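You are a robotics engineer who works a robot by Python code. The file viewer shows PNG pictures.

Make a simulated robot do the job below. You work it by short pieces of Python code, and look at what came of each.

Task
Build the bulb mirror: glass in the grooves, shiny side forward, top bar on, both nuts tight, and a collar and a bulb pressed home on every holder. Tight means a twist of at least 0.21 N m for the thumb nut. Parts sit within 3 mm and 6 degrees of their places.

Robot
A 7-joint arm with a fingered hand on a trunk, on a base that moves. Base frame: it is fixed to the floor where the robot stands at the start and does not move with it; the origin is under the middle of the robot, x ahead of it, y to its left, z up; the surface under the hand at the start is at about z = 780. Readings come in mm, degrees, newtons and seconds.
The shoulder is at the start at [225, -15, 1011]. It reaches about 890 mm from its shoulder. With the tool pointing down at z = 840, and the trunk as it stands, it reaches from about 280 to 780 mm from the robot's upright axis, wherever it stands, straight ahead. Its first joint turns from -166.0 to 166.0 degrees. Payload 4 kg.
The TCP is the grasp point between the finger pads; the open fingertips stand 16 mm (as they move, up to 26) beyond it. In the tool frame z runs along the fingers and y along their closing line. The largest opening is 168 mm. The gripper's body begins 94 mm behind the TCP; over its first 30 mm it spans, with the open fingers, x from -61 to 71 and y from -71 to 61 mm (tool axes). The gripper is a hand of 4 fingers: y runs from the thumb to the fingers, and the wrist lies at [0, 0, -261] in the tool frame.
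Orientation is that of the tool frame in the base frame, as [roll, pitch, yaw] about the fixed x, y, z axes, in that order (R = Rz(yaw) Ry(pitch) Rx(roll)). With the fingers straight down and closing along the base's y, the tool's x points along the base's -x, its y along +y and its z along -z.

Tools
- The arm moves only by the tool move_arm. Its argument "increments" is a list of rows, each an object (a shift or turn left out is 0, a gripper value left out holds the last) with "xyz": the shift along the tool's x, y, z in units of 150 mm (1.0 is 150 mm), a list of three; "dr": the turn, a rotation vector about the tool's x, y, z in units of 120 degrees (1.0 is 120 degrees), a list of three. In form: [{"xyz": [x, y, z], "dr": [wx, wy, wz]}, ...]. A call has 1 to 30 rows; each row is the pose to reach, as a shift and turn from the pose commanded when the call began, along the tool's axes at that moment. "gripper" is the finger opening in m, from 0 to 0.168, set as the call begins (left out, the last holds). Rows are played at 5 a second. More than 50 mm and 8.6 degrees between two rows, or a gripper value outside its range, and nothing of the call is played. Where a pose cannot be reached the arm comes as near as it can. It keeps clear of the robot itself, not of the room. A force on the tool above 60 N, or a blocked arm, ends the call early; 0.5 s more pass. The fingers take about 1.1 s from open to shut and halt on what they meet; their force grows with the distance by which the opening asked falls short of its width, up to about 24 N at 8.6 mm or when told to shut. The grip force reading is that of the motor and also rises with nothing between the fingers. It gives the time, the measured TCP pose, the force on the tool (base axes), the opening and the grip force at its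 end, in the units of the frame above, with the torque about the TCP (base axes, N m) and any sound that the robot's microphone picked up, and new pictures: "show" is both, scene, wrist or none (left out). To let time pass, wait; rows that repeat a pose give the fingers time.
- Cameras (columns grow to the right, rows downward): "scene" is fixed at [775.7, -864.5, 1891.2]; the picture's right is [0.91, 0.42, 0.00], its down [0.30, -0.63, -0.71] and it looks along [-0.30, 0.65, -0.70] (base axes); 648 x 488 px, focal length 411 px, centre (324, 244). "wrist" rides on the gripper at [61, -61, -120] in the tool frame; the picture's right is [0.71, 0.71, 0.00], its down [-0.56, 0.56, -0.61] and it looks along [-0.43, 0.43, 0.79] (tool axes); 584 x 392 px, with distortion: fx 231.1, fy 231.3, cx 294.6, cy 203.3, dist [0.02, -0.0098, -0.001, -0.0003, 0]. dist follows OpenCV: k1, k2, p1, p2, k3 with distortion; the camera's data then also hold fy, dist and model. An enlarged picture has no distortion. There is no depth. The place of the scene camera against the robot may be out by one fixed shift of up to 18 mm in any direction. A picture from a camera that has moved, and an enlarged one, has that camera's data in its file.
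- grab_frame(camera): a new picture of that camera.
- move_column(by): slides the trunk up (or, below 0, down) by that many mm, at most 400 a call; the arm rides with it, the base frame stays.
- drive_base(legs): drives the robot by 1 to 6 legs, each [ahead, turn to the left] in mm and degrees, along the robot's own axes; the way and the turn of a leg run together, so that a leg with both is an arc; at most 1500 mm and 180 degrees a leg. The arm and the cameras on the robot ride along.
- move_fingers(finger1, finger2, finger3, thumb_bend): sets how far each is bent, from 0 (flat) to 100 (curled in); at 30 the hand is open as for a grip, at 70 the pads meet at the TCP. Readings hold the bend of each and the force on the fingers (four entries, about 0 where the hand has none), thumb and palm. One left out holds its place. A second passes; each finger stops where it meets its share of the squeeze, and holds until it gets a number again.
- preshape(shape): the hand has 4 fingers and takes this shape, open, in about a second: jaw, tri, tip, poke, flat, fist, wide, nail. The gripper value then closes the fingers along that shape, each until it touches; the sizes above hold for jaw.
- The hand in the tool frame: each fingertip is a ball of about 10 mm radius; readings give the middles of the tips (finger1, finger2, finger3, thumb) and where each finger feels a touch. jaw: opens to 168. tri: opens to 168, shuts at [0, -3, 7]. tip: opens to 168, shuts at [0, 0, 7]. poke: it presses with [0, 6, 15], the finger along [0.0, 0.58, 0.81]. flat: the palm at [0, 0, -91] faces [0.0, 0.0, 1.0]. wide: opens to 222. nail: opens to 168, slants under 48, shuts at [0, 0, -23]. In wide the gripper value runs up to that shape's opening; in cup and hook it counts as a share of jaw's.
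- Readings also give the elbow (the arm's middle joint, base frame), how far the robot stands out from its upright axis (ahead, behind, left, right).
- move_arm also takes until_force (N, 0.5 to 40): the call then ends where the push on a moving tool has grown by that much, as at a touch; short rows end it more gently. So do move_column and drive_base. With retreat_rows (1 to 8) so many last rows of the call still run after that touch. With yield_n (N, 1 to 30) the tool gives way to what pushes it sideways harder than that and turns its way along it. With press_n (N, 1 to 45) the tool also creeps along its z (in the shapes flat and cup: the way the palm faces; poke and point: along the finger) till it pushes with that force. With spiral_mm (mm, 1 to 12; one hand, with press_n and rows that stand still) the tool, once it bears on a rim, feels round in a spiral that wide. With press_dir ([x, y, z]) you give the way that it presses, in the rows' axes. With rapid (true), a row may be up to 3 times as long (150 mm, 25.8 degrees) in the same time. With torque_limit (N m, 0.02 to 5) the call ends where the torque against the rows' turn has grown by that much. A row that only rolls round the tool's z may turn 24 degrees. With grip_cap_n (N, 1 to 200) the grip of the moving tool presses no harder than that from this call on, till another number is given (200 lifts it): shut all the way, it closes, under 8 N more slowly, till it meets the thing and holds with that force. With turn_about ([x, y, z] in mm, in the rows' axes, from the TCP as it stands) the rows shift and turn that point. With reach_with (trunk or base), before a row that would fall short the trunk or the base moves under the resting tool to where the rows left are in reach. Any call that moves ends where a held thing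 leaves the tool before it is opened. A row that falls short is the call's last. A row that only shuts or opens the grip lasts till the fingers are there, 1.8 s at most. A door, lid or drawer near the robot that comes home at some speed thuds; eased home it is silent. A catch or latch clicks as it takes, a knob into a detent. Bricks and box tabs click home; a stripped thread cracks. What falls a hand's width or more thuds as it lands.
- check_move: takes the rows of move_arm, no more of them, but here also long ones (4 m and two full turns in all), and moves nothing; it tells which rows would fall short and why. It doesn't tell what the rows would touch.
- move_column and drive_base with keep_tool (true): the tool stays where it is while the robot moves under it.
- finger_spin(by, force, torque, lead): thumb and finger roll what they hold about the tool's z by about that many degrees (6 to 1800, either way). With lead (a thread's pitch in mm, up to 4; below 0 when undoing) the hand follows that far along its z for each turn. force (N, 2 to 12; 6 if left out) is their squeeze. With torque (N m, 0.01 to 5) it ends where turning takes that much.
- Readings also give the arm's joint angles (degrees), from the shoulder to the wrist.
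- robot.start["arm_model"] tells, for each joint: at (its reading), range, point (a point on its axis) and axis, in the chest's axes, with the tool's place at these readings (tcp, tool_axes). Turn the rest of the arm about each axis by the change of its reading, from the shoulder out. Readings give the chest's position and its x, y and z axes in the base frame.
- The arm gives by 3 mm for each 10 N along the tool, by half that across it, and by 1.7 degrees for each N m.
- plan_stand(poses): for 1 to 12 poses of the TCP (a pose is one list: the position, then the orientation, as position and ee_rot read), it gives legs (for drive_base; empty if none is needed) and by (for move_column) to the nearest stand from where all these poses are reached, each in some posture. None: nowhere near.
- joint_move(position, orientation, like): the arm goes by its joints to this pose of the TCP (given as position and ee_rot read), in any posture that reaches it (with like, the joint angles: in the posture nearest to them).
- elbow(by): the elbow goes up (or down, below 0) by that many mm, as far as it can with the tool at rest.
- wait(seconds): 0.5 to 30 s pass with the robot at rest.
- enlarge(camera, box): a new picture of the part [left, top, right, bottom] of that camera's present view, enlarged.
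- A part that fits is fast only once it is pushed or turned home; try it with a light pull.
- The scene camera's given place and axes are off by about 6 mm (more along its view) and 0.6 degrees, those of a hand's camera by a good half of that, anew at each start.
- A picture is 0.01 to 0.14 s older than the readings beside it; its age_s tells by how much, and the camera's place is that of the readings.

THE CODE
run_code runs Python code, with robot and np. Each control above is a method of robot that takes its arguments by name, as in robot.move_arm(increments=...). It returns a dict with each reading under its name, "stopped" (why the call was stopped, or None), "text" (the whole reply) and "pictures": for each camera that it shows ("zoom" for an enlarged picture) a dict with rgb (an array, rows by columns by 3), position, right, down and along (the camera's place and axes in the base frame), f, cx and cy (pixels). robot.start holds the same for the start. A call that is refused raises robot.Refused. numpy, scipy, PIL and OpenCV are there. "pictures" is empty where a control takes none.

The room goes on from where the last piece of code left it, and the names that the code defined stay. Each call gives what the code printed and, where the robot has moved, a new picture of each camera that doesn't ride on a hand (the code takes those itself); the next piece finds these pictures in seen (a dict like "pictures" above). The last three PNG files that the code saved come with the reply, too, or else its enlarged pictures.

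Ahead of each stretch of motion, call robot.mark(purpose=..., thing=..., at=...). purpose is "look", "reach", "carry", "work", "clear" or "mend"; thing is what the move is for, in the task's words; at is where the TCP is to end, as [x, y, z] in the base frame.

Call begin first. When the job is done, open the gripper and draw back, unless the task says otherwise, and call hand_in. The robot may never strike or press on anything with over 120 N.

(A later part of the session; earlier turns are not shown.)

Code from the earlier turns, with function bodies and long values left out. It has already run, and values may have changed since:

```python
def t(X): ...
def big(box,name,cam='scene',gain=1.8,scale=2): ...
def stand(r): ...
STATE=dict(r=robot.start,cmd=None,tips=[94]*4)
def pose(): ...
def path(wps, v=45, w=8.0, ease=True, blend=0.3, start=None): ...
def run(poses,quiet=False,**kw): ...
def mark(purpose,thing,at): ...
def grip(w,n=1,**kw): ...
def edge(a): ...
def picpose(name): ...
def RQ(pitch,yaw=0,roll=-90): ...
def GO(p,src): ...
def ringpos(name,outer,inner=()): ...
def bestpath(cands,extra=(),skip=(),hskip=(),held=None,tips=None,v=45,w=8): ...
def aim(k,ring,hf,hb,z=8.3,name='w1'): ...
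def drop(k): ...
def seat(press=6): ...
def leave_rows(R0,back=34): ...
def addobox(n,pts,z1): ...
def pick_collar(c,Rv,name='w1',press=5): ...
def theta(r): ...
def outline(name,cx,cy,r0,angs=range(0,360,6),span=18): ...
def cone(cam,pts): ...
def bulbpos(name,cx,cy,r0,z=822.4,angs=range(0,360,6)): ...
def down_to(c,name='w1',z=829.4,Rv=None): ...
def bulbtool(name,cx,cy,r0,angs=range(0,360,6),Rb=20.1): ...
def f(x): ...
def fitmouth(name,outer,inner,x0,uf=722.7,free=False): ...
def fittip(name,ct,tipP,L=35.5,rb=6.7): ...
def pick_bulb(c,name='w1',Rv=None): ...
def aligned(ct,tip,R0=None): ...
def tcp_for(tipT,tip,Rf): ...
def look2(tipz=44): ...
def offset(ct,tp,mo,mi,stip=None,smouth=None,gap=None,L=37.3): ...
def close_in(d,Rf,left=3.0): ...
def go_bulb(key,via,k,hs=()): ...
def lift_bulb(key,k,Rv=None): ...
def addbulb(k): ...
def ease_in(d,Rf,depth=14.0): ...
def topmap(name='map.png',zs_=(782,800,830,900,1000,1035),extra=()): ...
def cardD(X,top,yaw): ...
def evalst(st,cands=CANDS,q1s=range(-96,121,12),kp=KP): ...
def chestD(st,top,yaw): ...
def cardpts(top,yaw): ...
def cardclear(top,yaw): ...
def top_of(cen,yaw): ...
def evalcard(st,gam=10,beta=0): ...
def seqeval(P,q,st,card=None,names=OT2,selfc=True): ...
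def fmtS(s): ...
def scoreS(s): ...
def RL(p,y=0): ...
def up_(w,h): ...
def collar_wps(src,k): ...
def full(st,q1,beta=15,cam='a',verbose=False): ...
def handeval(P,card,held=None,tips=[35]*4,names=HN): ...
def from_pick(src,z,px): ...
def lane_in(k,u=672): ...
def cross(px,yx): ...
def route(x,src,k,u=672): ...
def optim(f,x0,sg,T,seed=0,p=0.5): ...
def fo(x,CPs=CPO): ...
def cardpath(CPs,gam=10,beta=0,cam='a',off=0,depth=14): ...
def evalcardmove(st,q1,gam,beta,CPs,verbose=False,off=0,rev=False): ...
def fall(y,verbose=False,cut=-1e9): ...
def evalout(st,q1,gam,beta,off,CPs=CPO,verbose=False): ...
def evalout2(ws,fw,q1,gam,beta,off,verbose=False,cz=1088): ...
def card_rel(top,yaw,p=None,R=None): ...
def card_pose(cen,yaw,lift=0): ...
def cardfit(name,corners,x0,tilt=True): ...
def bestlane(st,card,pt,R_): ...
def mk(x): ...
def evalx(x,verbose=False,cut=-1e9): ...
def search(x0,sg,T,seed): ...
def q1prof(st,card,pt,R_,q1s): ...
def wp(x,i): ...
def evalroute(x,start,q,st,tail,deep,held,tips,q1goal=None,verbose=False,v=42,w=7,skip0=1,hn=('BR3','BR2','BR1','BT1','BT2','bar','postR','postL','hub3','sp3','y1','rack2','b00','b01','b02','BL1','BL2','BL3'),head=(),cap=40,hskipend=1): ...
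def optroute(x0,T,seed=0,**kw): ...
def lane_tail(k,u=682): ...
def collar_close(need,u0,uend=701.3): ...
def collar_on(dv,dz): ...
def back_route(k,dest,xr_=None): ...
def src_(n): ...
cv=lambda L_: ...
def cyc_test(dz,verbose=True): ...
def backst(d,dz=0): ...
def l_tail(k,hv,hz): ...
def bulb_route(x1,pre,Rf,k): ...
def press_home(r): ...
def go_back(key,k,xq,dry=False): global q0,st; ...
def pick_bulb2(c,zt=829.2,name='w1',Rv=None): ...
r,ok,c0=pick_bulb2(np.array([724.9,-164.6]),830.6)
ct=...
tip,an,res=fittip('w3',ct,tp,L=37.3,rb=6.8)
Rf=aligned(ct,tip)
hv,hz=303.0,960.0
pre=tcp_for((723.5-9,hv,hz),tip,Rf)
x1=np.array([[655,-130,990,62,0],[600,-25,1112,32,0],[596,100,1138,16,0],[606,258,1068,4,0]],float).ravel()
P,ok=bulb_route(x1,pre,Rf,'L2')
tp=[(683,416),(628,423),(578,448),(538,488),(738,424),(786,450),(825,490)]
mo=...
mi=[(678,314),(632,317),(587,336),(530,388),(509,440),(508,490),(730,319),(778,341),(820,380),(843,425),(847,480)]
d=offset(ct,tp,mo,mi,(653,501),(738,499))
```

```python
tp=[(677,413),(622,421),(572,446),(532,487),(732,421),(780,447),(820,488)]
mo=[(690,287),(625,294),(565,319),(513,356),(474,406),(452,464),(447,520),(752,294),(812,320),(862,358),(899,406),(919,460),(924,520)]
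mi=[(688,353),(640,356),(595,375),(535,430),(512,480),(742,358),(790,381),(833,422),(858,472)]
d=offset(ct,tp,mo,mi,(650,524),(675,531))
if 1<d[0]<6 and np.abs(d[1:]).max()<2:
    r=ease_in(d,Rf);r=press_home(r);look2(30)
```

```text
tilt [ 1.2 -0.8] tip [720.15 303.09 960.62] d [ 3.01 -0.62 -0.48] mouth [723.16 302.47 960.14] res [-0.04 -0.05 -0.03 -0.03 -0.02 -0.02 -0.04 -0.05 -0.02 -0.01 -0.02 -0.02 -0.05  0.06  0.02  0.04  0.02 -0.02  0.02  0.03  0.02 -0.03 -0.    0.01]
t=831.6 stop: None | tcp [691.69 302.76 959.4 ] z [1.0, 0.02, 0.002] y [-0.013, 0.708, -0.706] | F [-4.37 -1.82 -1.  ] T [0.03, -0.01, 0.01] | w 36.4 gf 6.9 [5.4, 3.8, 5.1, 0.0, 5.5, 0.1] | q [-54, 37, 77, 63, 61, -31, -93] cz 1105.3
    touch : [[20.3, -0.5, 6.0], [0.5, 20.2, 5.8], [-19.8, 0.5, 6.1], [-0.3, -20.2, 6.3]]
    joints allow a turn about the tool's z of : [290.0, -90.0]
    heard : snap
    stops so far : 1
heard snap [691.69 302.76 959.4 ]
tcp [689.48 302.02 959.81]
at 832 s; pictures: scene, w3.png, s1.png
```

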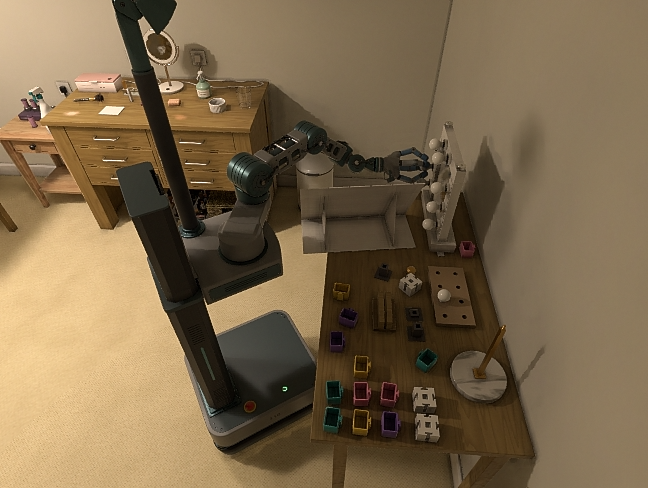

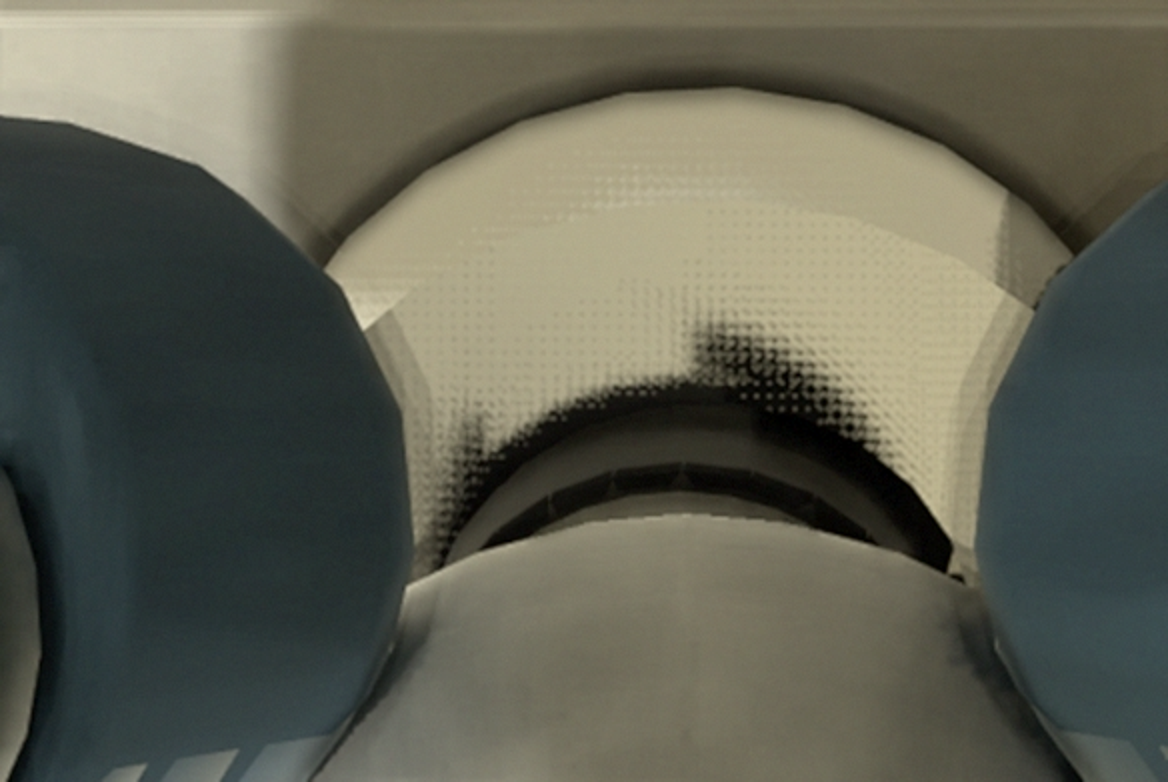

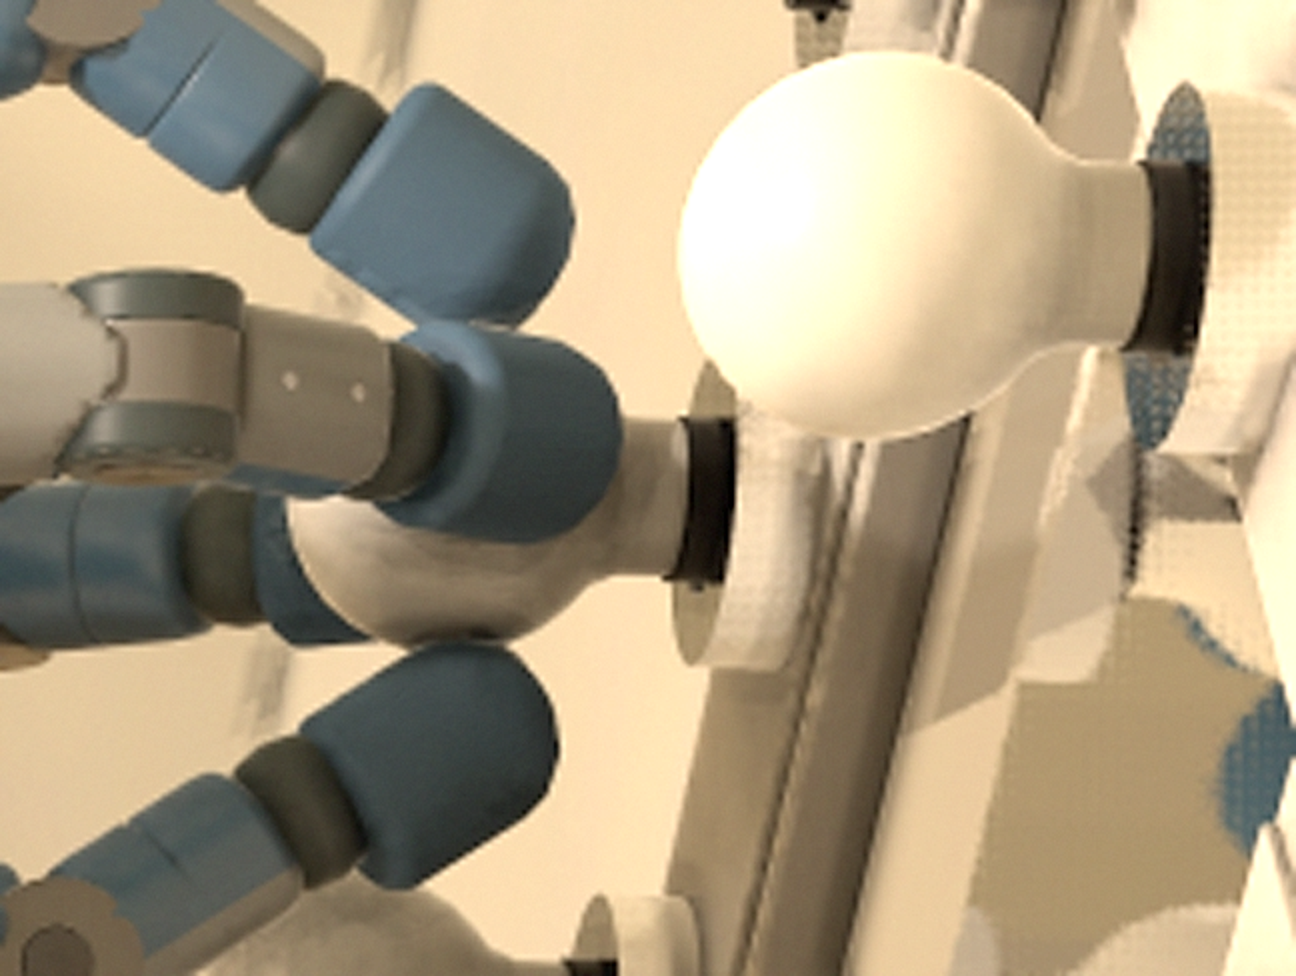

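```python
addbulb('L2')
xq=[[608,255,1068,6,0],[600,100,1134,18,0],[622,-80,1108,38,0],[700,-205,975,76,0]]
c=go_back('b02','L2',xq);print(c)
```

```text
23 e0.000 m18(J5) j6 24 j1 -68 oth 123 card 17@19 self 159 step 10 q [9, 38, 60, 60, 0, 60, -149]
card by row [76, 77, 82, 90, 104, 117, 123, 127, 127, 124, 118, 108, 93, 76, 59, 45, 34, 26, 20, 17, 17, 20, 26, 36, 40, 40, 40]
[(22, 'b02', 21), (27, 'BL2', 0), (37, 'card', 6)] [(5, 'BL2', 0), (25, 'kL2', 0), (26, 'hL2', 0)]
t=837.8 stop: None | tcp [ 726.05 -224.2   867.5 ] z [0.0, -0.002, -1.0] y [-0.712, 0.702, -0.002] | F [-0.78  0.2   0.7 ] T [0.02, -0.02, -0.01] | w 52.7 gf 0.0 [0.0, 0.0, 0.0, 0.1, 0.0, 0.1] | q [9, 38, 56, 60, 0, 63, -150] cz 1108.3
    joints allow a turn about the tool's z of : [320.0, -20.0]
    stops so far : 1
[ 725.95 -225.44  866.51]
by size [ 725.15 -225.97  822.43] by height [ 725.15 -225.96  822.4 ] inliers 60 60 R 20.0
[ 725.15 -225.96  822.4 ]
at 838 s; pictures: scene, w1.png
```

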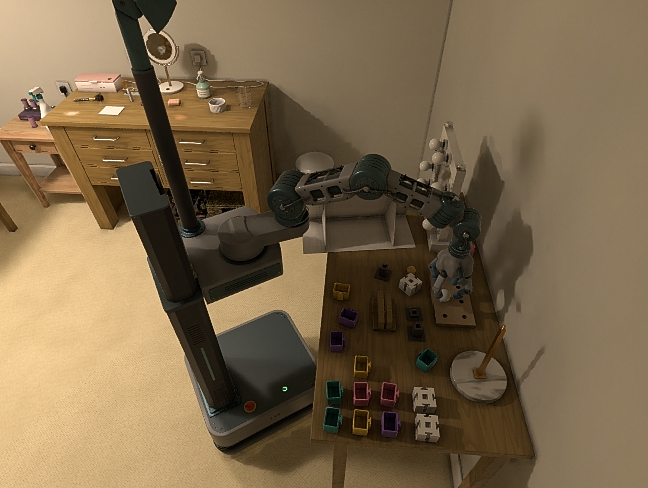

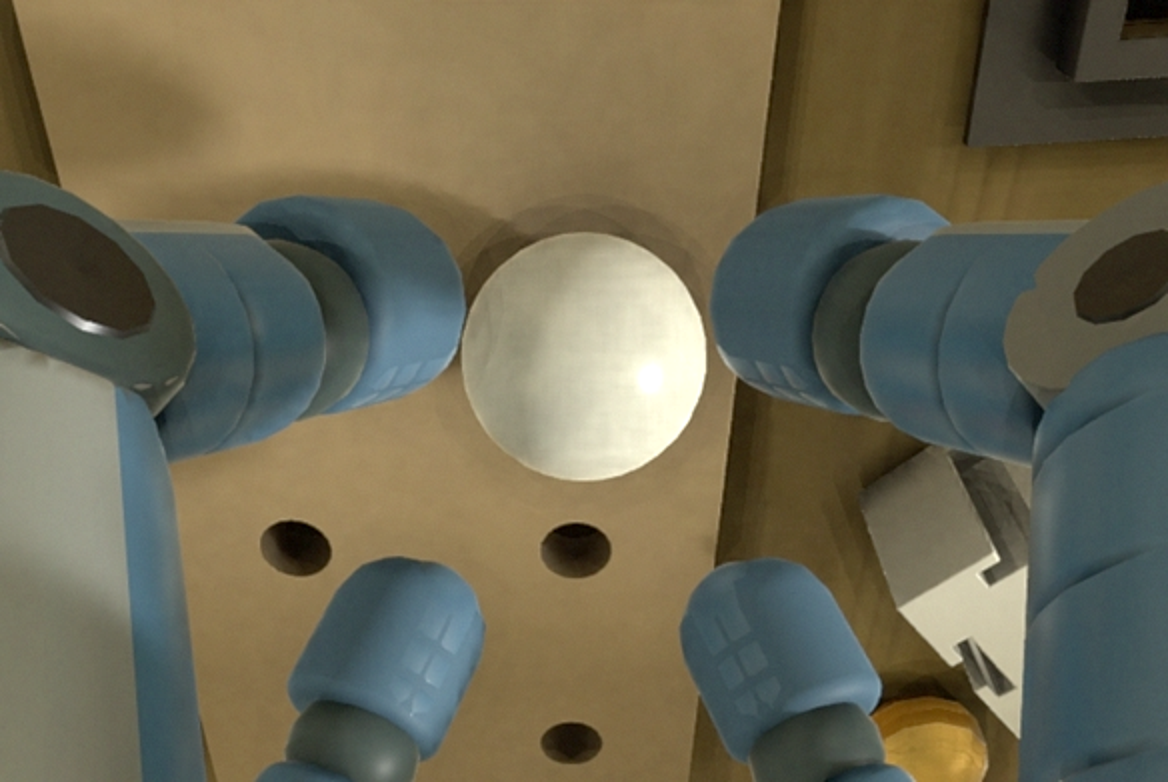

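```python
r,ok,c0=pick_bulb2(c+[0.2,-0.2,0],829.0);print(ok,c0)
if ok:
    ct=lift_bulb('b02','L3');print(ct)
```

```text
bulb in tool [0.89 0.33 6.91] inliers 60 60
t=840.7 stop: None | tcp [ 726.37 -224.75  827.5 ] z [0.0, 0.007, -1.0] y [-0.706, 0.708, 0.005] | F [-0.3   0.33  0.7 ] T [-0.02, 0.01, -0.01] | w 35.3 gf 6.9 [7.0, 6.3, 6.6, 0.0, 7.2, 0.0] | q [8, 39, 61, 59, -1, 60, -149] cz 1108.4
    mean force : [0.0, -0.06, 0.07]
    touch : [[19.6, 0.5, 6.0], [0.8, 20.5, 5.6], [-20.0, -0.3, 6.0], [0.0, -20.5, 6.3]]
    joints allow a turn about the tool's z of : [320.0, -20.0]
    stops so far : 1
    fingertips [[26.9, -1.0, 6.7], [-0.2, 27.2, 6.4], [-26.6, -0.5, 7.1], [0.3, -26.4, 6.6]]
True [0.89 0.33 6.91]
t=842.0 stop: None | tcp [ 726.62 -223.56  866.8 ] z [0.001, -0.001, -1.0] y [-0.707, 0.707, -0.002] | F [-0.07 -0.19 -1.2 ] T [-0.02, -0.0, -0.01] | w 35.3 gf 7.2 [7.0, 6.3, 6.7, 0.0, 7.1, 0.1] | q [8, 39, 57, 60, 0, 64, -149] cz 1108.4
    touch : [[19.0, -0.5, 6.0], [0.5, 20.1, 6.1], [-19.8, 0.2, 6.4], [-0.5, -20.1, 6.5]]
    joints allow a turn about the tool's z of : [320.0, -20.0]
    stops so far : 1
bulb in tool [-0.17  0.6   5.76] inliers 38 60
[-0.17  0.6   5.76]
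at 842 s; pictures: scene, w2.png, w3.png
```

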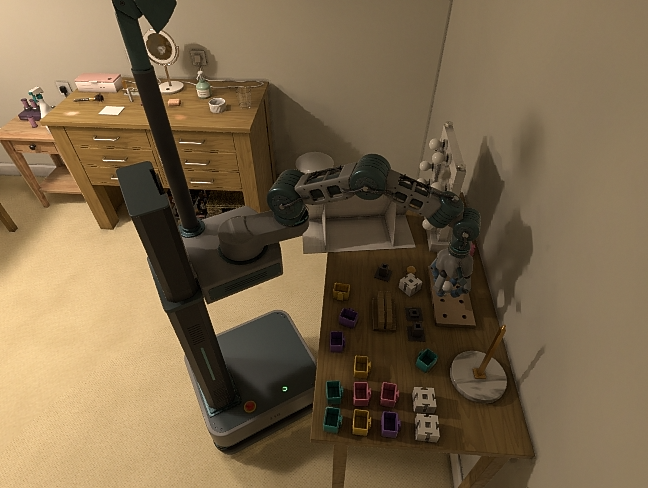

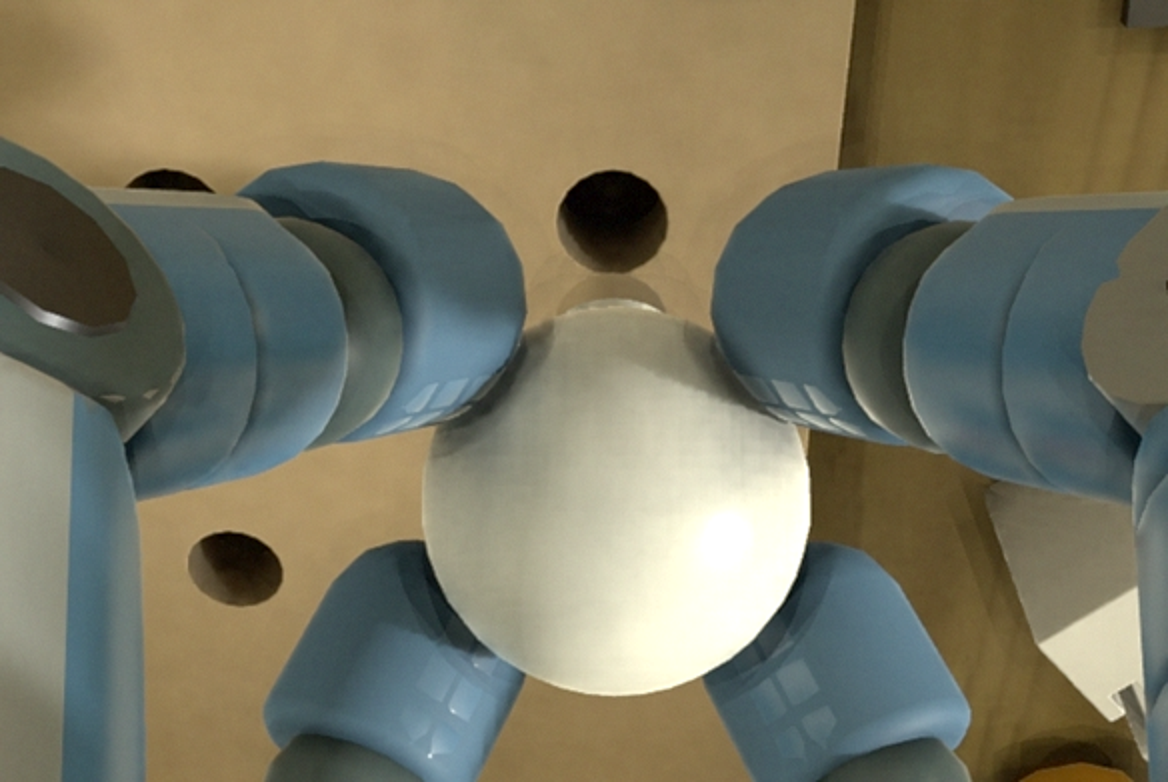

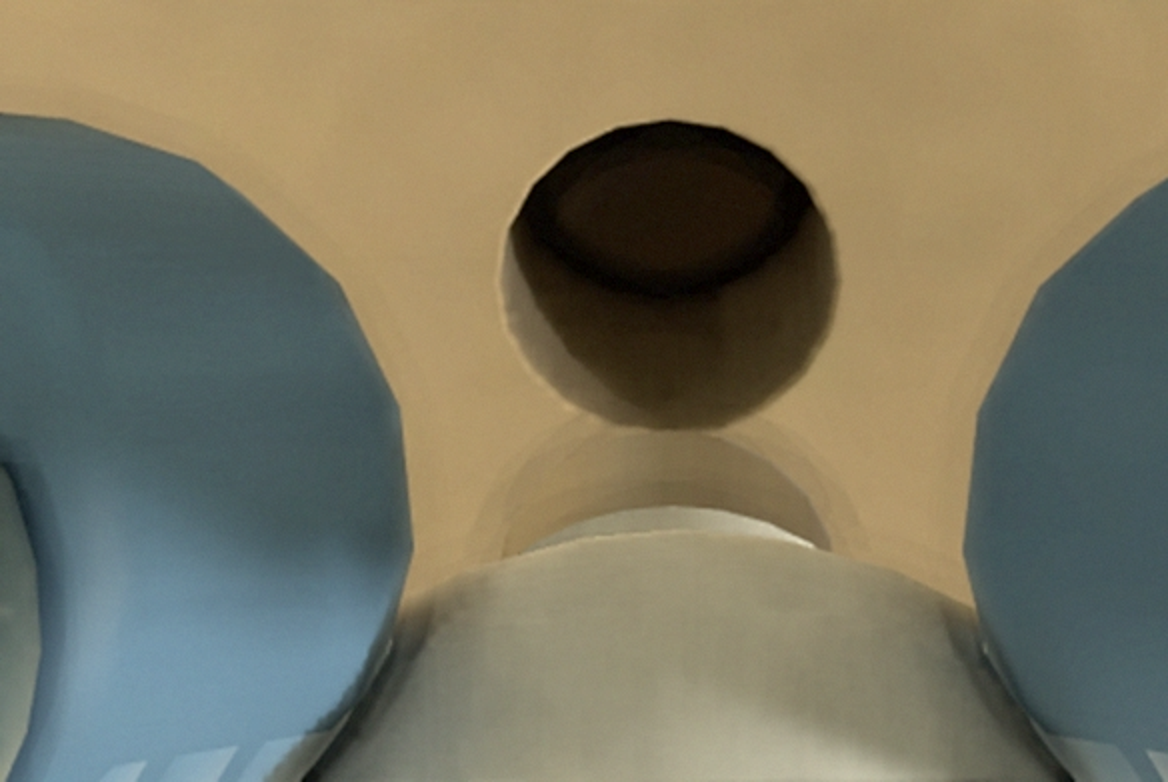

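```python
tp=[(667,429),(615,437),(567,461),(527,501),(720,436),(768,461),(807,500)]
tip,an,res=fittip('w3',ct,tp,L=37.3,rb=6.8);print(tip,an,res)
Rf=aligned(ct,tip);hv,hz=302.7,1040.0
pre=tcp_for((723.5-9,hv,hz),tip,Rf);print(pre)
st=stand(STATE['r']);q0=np.array(STATE['r']['joint angles'],float)
x1=np.array([[655,-170,990,62,0],[598,-35,1112,32,0],[594,100,1136,16,0],[600,228,1092,5,0]],float).ravel()
P,ok=bulb_route(x1,pre,Rf,'L3')
if ok and np.abs(an).max()<6:
    r=run(P+[P[-1]]);look2()
```

```text
[ 0.28  0.25 43.05] [ 0.7 -0.5] [-1.1 -0.7  0.7  1.4 -1.4  0.9  1.5]
[ 671.45  302.07 1040.29]
21 e0.000 m17(J4) j6 25 j1 -70 oth 163 card 15@3 self 157 step 12 q [-55, 39, 64, 71, 57, -28, -98]
card by row [40, 32, 21, 15, 16, 20, 28, 39, 52, 66, 82, 97, 111, 119, 127, 131, 130, 123, 113, 104, 99, 90]
[(35, 'BT2', 15), (43, 'BT1', 12), (43, 'card', 12)]
[(28, 'BT2', 3), (31, 'BL2', 3), (100, 'BL1', 3)]
t=846.9 stop: None | tcp [ 669.73  301.85 1038.2 ] z [1.0, 0.016, -0.002] y [-0.013, 0.705, -0.71] | F [-0.24  0.2  -0.3 ] T [-0.03, 0.01, 0.0] | w 36.7 gf 7.4 [7.1, 5.7, 6.5, 0.0, 5.9, 0.0] | q [-60, 44, 63, 74, 58, -29, -97] cz 1108.4
    touch : [[18.5, -1.1, 5.9], [0.3, 20.0, 5.6], [-21.5, 0.1, 6.0], [0.4, -19.9, 5.8]]
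    joints allow a turn about the tool's z of : [300.0, -90.0]
    stops so far : 1
tcp [ 670.24  300.93 1037.87]
at 847 s; pictures: scene, w3.png, s1.png
```

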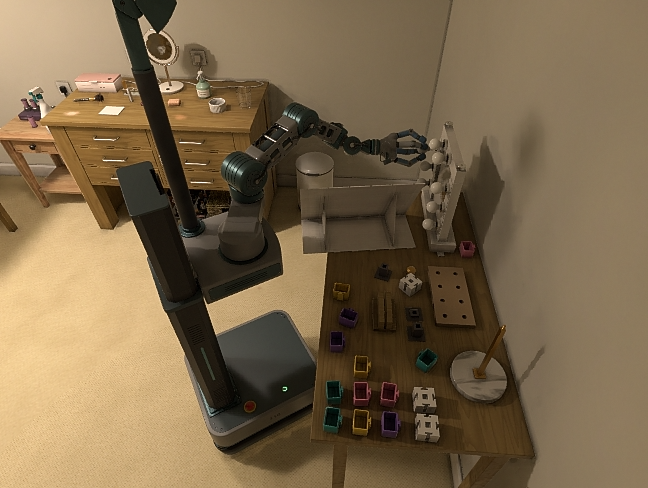

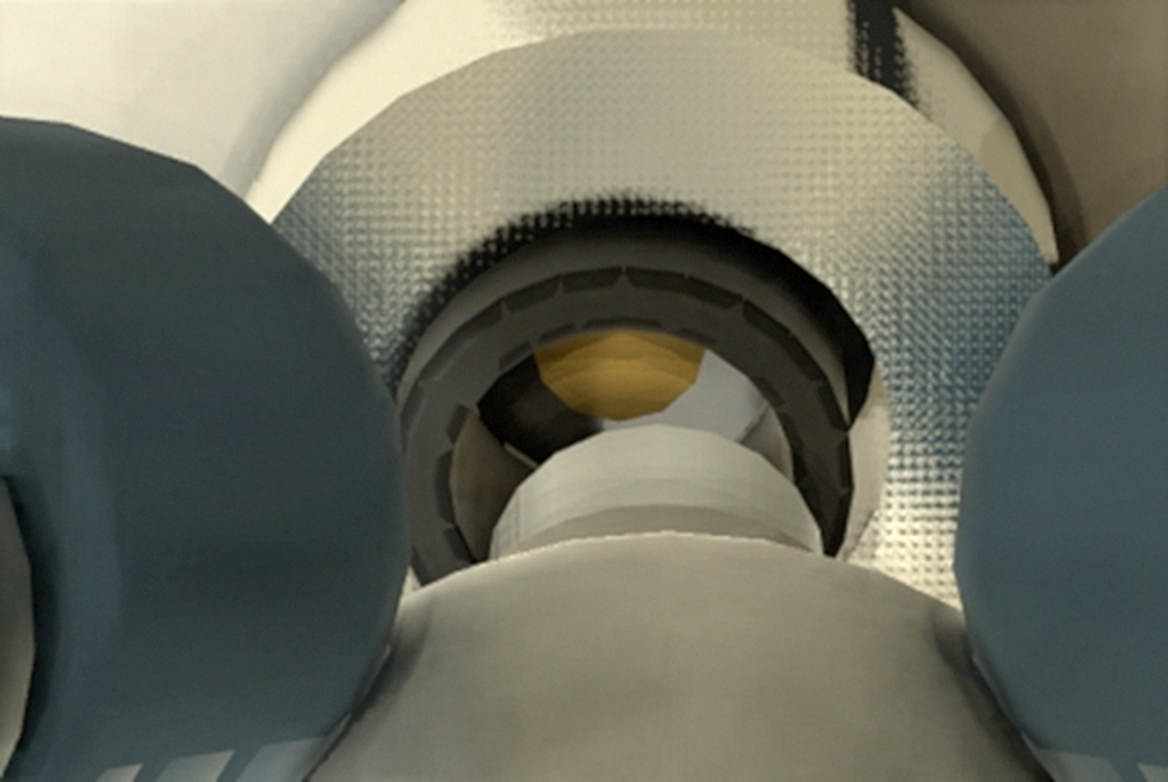

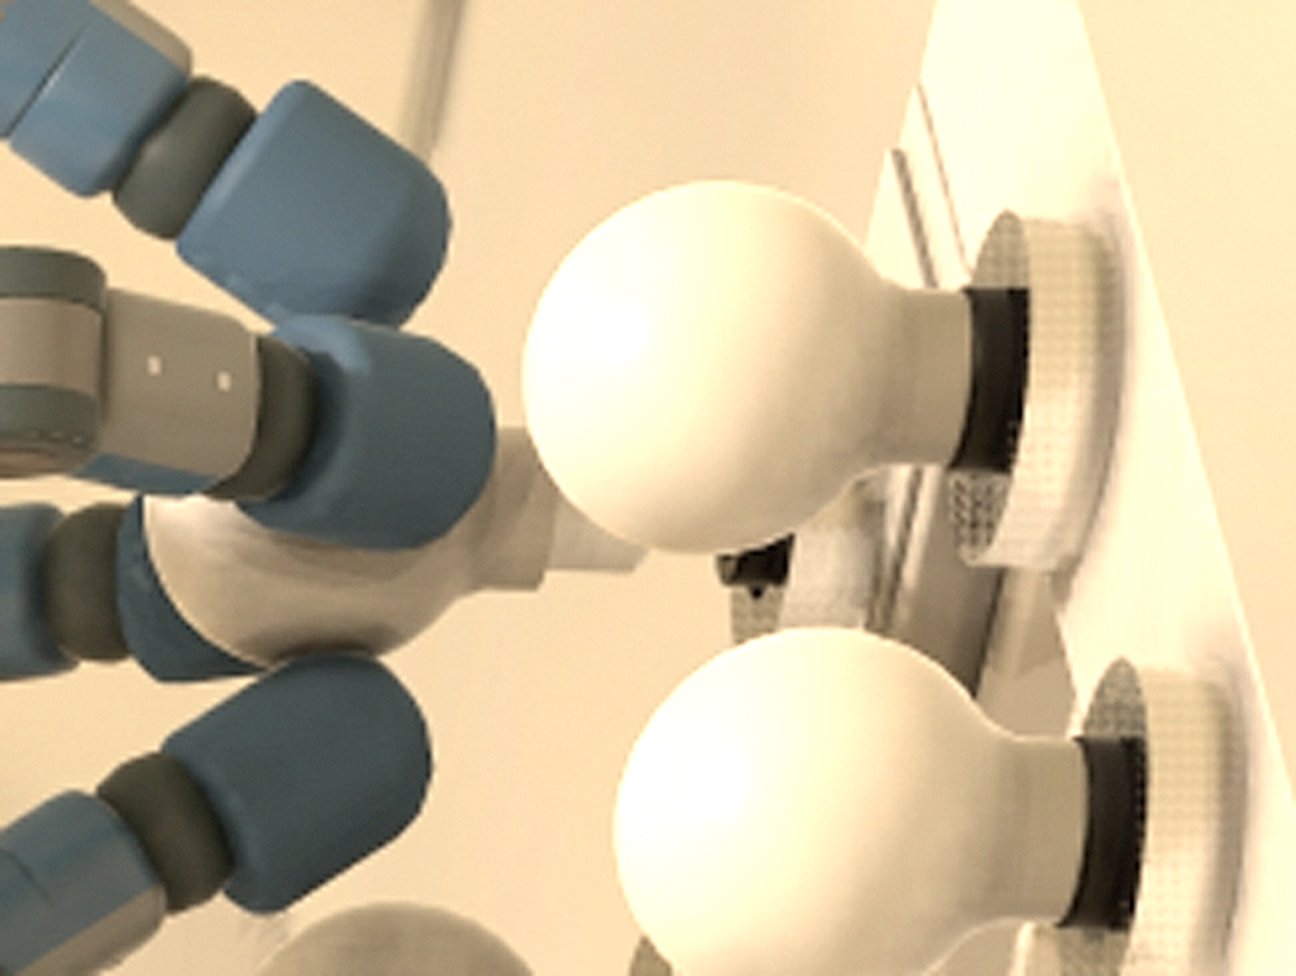

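```python
tp=[(660,425),(605,431),(555,455),(515,494),(497,530),(714,433),(762,458),(800,497),(820,535)]
mo=[(624,266),(561,274),(501,299),(450,336),(414,383),(686,274),(744,298),(791,335),(828,381),(848,434),(851,490),(840,545)]
mi=[(622,330),(578,333),(533,352),(478,402),(455,450),(452,500),(675,335),(722,357),(765,398),(789,445)]
d=offset(ct,tp,mo,mi,(643,512.5),(735,501.5))
if 4<d[0]<13.5 and np.abs(d[1:]).max()<4:
    r=close_in(d,Rf);look2()
```

```text
tilt [ 0.5 -1.3] tip [ 713.28  301.51 1037.72] d [10.56  1.56  1.19] mouth [ 723.84  303.07 1038.91] res [-0.02 -0.02 -0.02 -0.05 -0.06 -0.01  0.01  0.03  0.01  0.01  0.   -0.03  0.08  0.04  0.04  0.01 -0.04 -0.08  0.06  0.06  0.05  0.01 -0.04 -0.16]
t=848.0 stop: None | tcp [ 678.23  302.69 1039.4 ] z [1.0, 0.011, 0.005] y [-0.004, 0.706, -0.708] | F [0.45 0.04 0.  ] T [-0.01, 0.03, -0.01] | w 37.0 gf 7.2 [7.5, 6.1, 7.3, 0.1, 6.0, 0.1] | q [-58, 42, 64, 72, 59, -28, -98] cz 1108.4
    touch : [[18.9, -1.2, 6.4], [0.4, 20.6, 6.9], [-21.7, 0.9, 6.2], [0.2, -20.2, 6.3]]
    joints allow a turn about the tool's z of : [300.0, -80.0]
    stops so far : 1
tcp [ 678.82  302.56 1039.57]
at 848 s; pictures: scene, w3.png, s1.png
```

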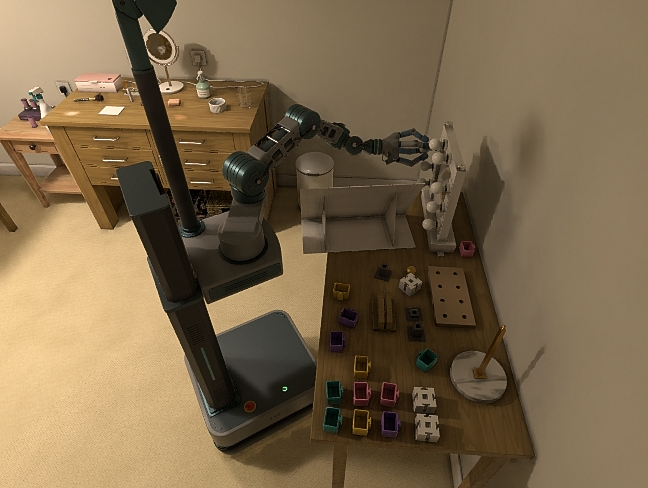

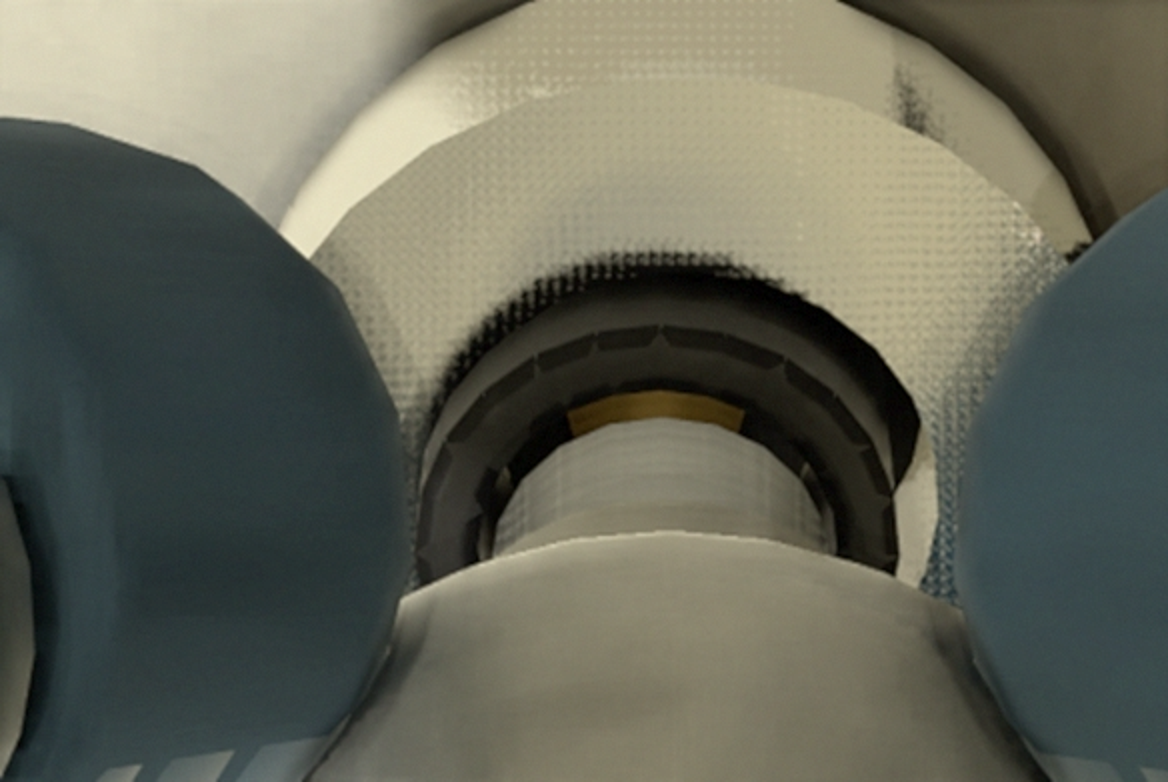

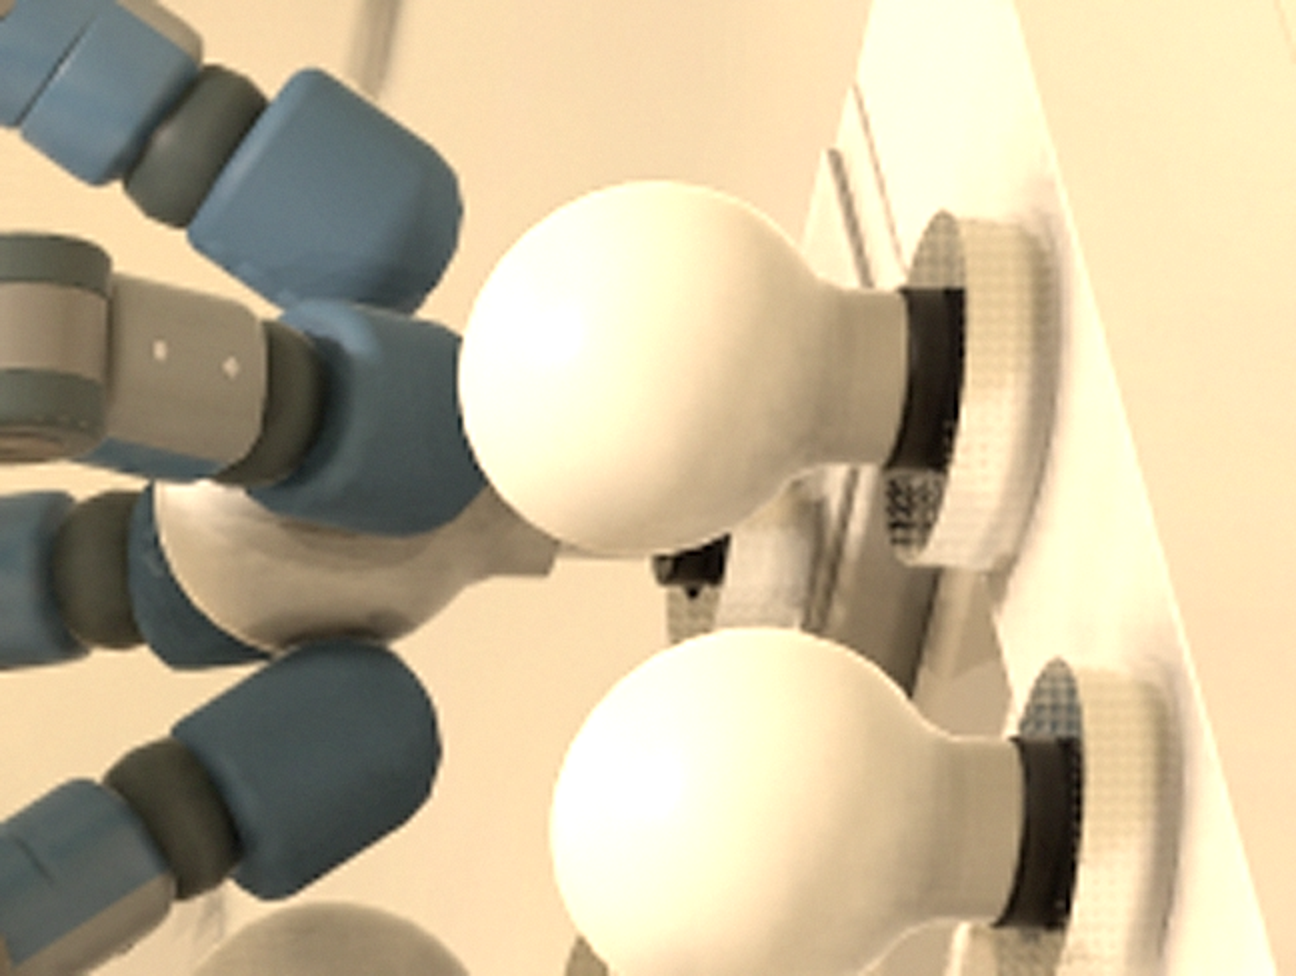

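```python
tp=[(665,418),(610,425),(560,449),(521,488),(499,525),(720,426),(768,451),(806,491),(828,530)]
mo=[(661,324),(596,331),(535,356),(483,394),(445,443),(422,502),(417,558),(724,331),(785,357),(833,395),(870,444),(893,498),(897,556)]
mi=[(659,391),(610,395),(568,413),(505,468),(482,520),(712,396),(750,412),(805,462),(830,510)]
d=offset(ct,tp,mo,mi,(650,499.5),(671,501.5))
if 0.8<d[0]<6 and np.abs(d[1:]).max()<2:
    r=ease_in(d,Rf,depth=15);r=press_home(r);look2(30)
```

```text
tilt [ 1.2 -1.4] tip [ 721.86  302.4  1039.59] d [2.38 0.48 0.02] mouth [ 724.24  302.88 1039.6 ] res [-0.02 -0.03 -0.03 -0.04 -0.05 -0.07 -0.1  -0.02  0.01  0.04  0.05  0.01 -0.    0.1   0.06  0.06 -0.01 -0.07  0.08  0.09  0.1   0.04 -0.07 -0.29]
t=850.5 stop: stopped in row 10: the force on the tool changed by as much as was asked; the commanded pose now lies on the row's line, as far along as the tool got | tcp [ 691.32  303.45 1039.8 ] z [1.0, 0.019, 0.004] y [-0.011, 0.712, -0.702] | F [-1.82 -3.26 -2.4 ] T [-0.01, 0.01, -0.02] | w 37.1 gf 7.3 [8.1, 6.1, 7.2, 0.0, 5.6, 0.0] | q [-56, 41, 64, 70, 57, -29, -99] cz 1108.4
    touch : [[19.2, -0.5, 6.1], [0.0, 19.5, 4.8], [-20.0, -0.2, 6.2], [-0.4, -20.2, 5.8]]
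    joints allow a turn about the tool's z of : [300.0, -80.0]
    heard : snap
    stops so far : 1
    stopped in row 10 : the force on the tool changed by as much as was asked; the commanded pose now lies on the row's line, as far along as the tool got
heard snap [ 691.32  303.45 1039.8 ]
tcp [ 692.49  302.59 1039.08]
at 850 s; pictures: scene, w3.png, s1.png
```

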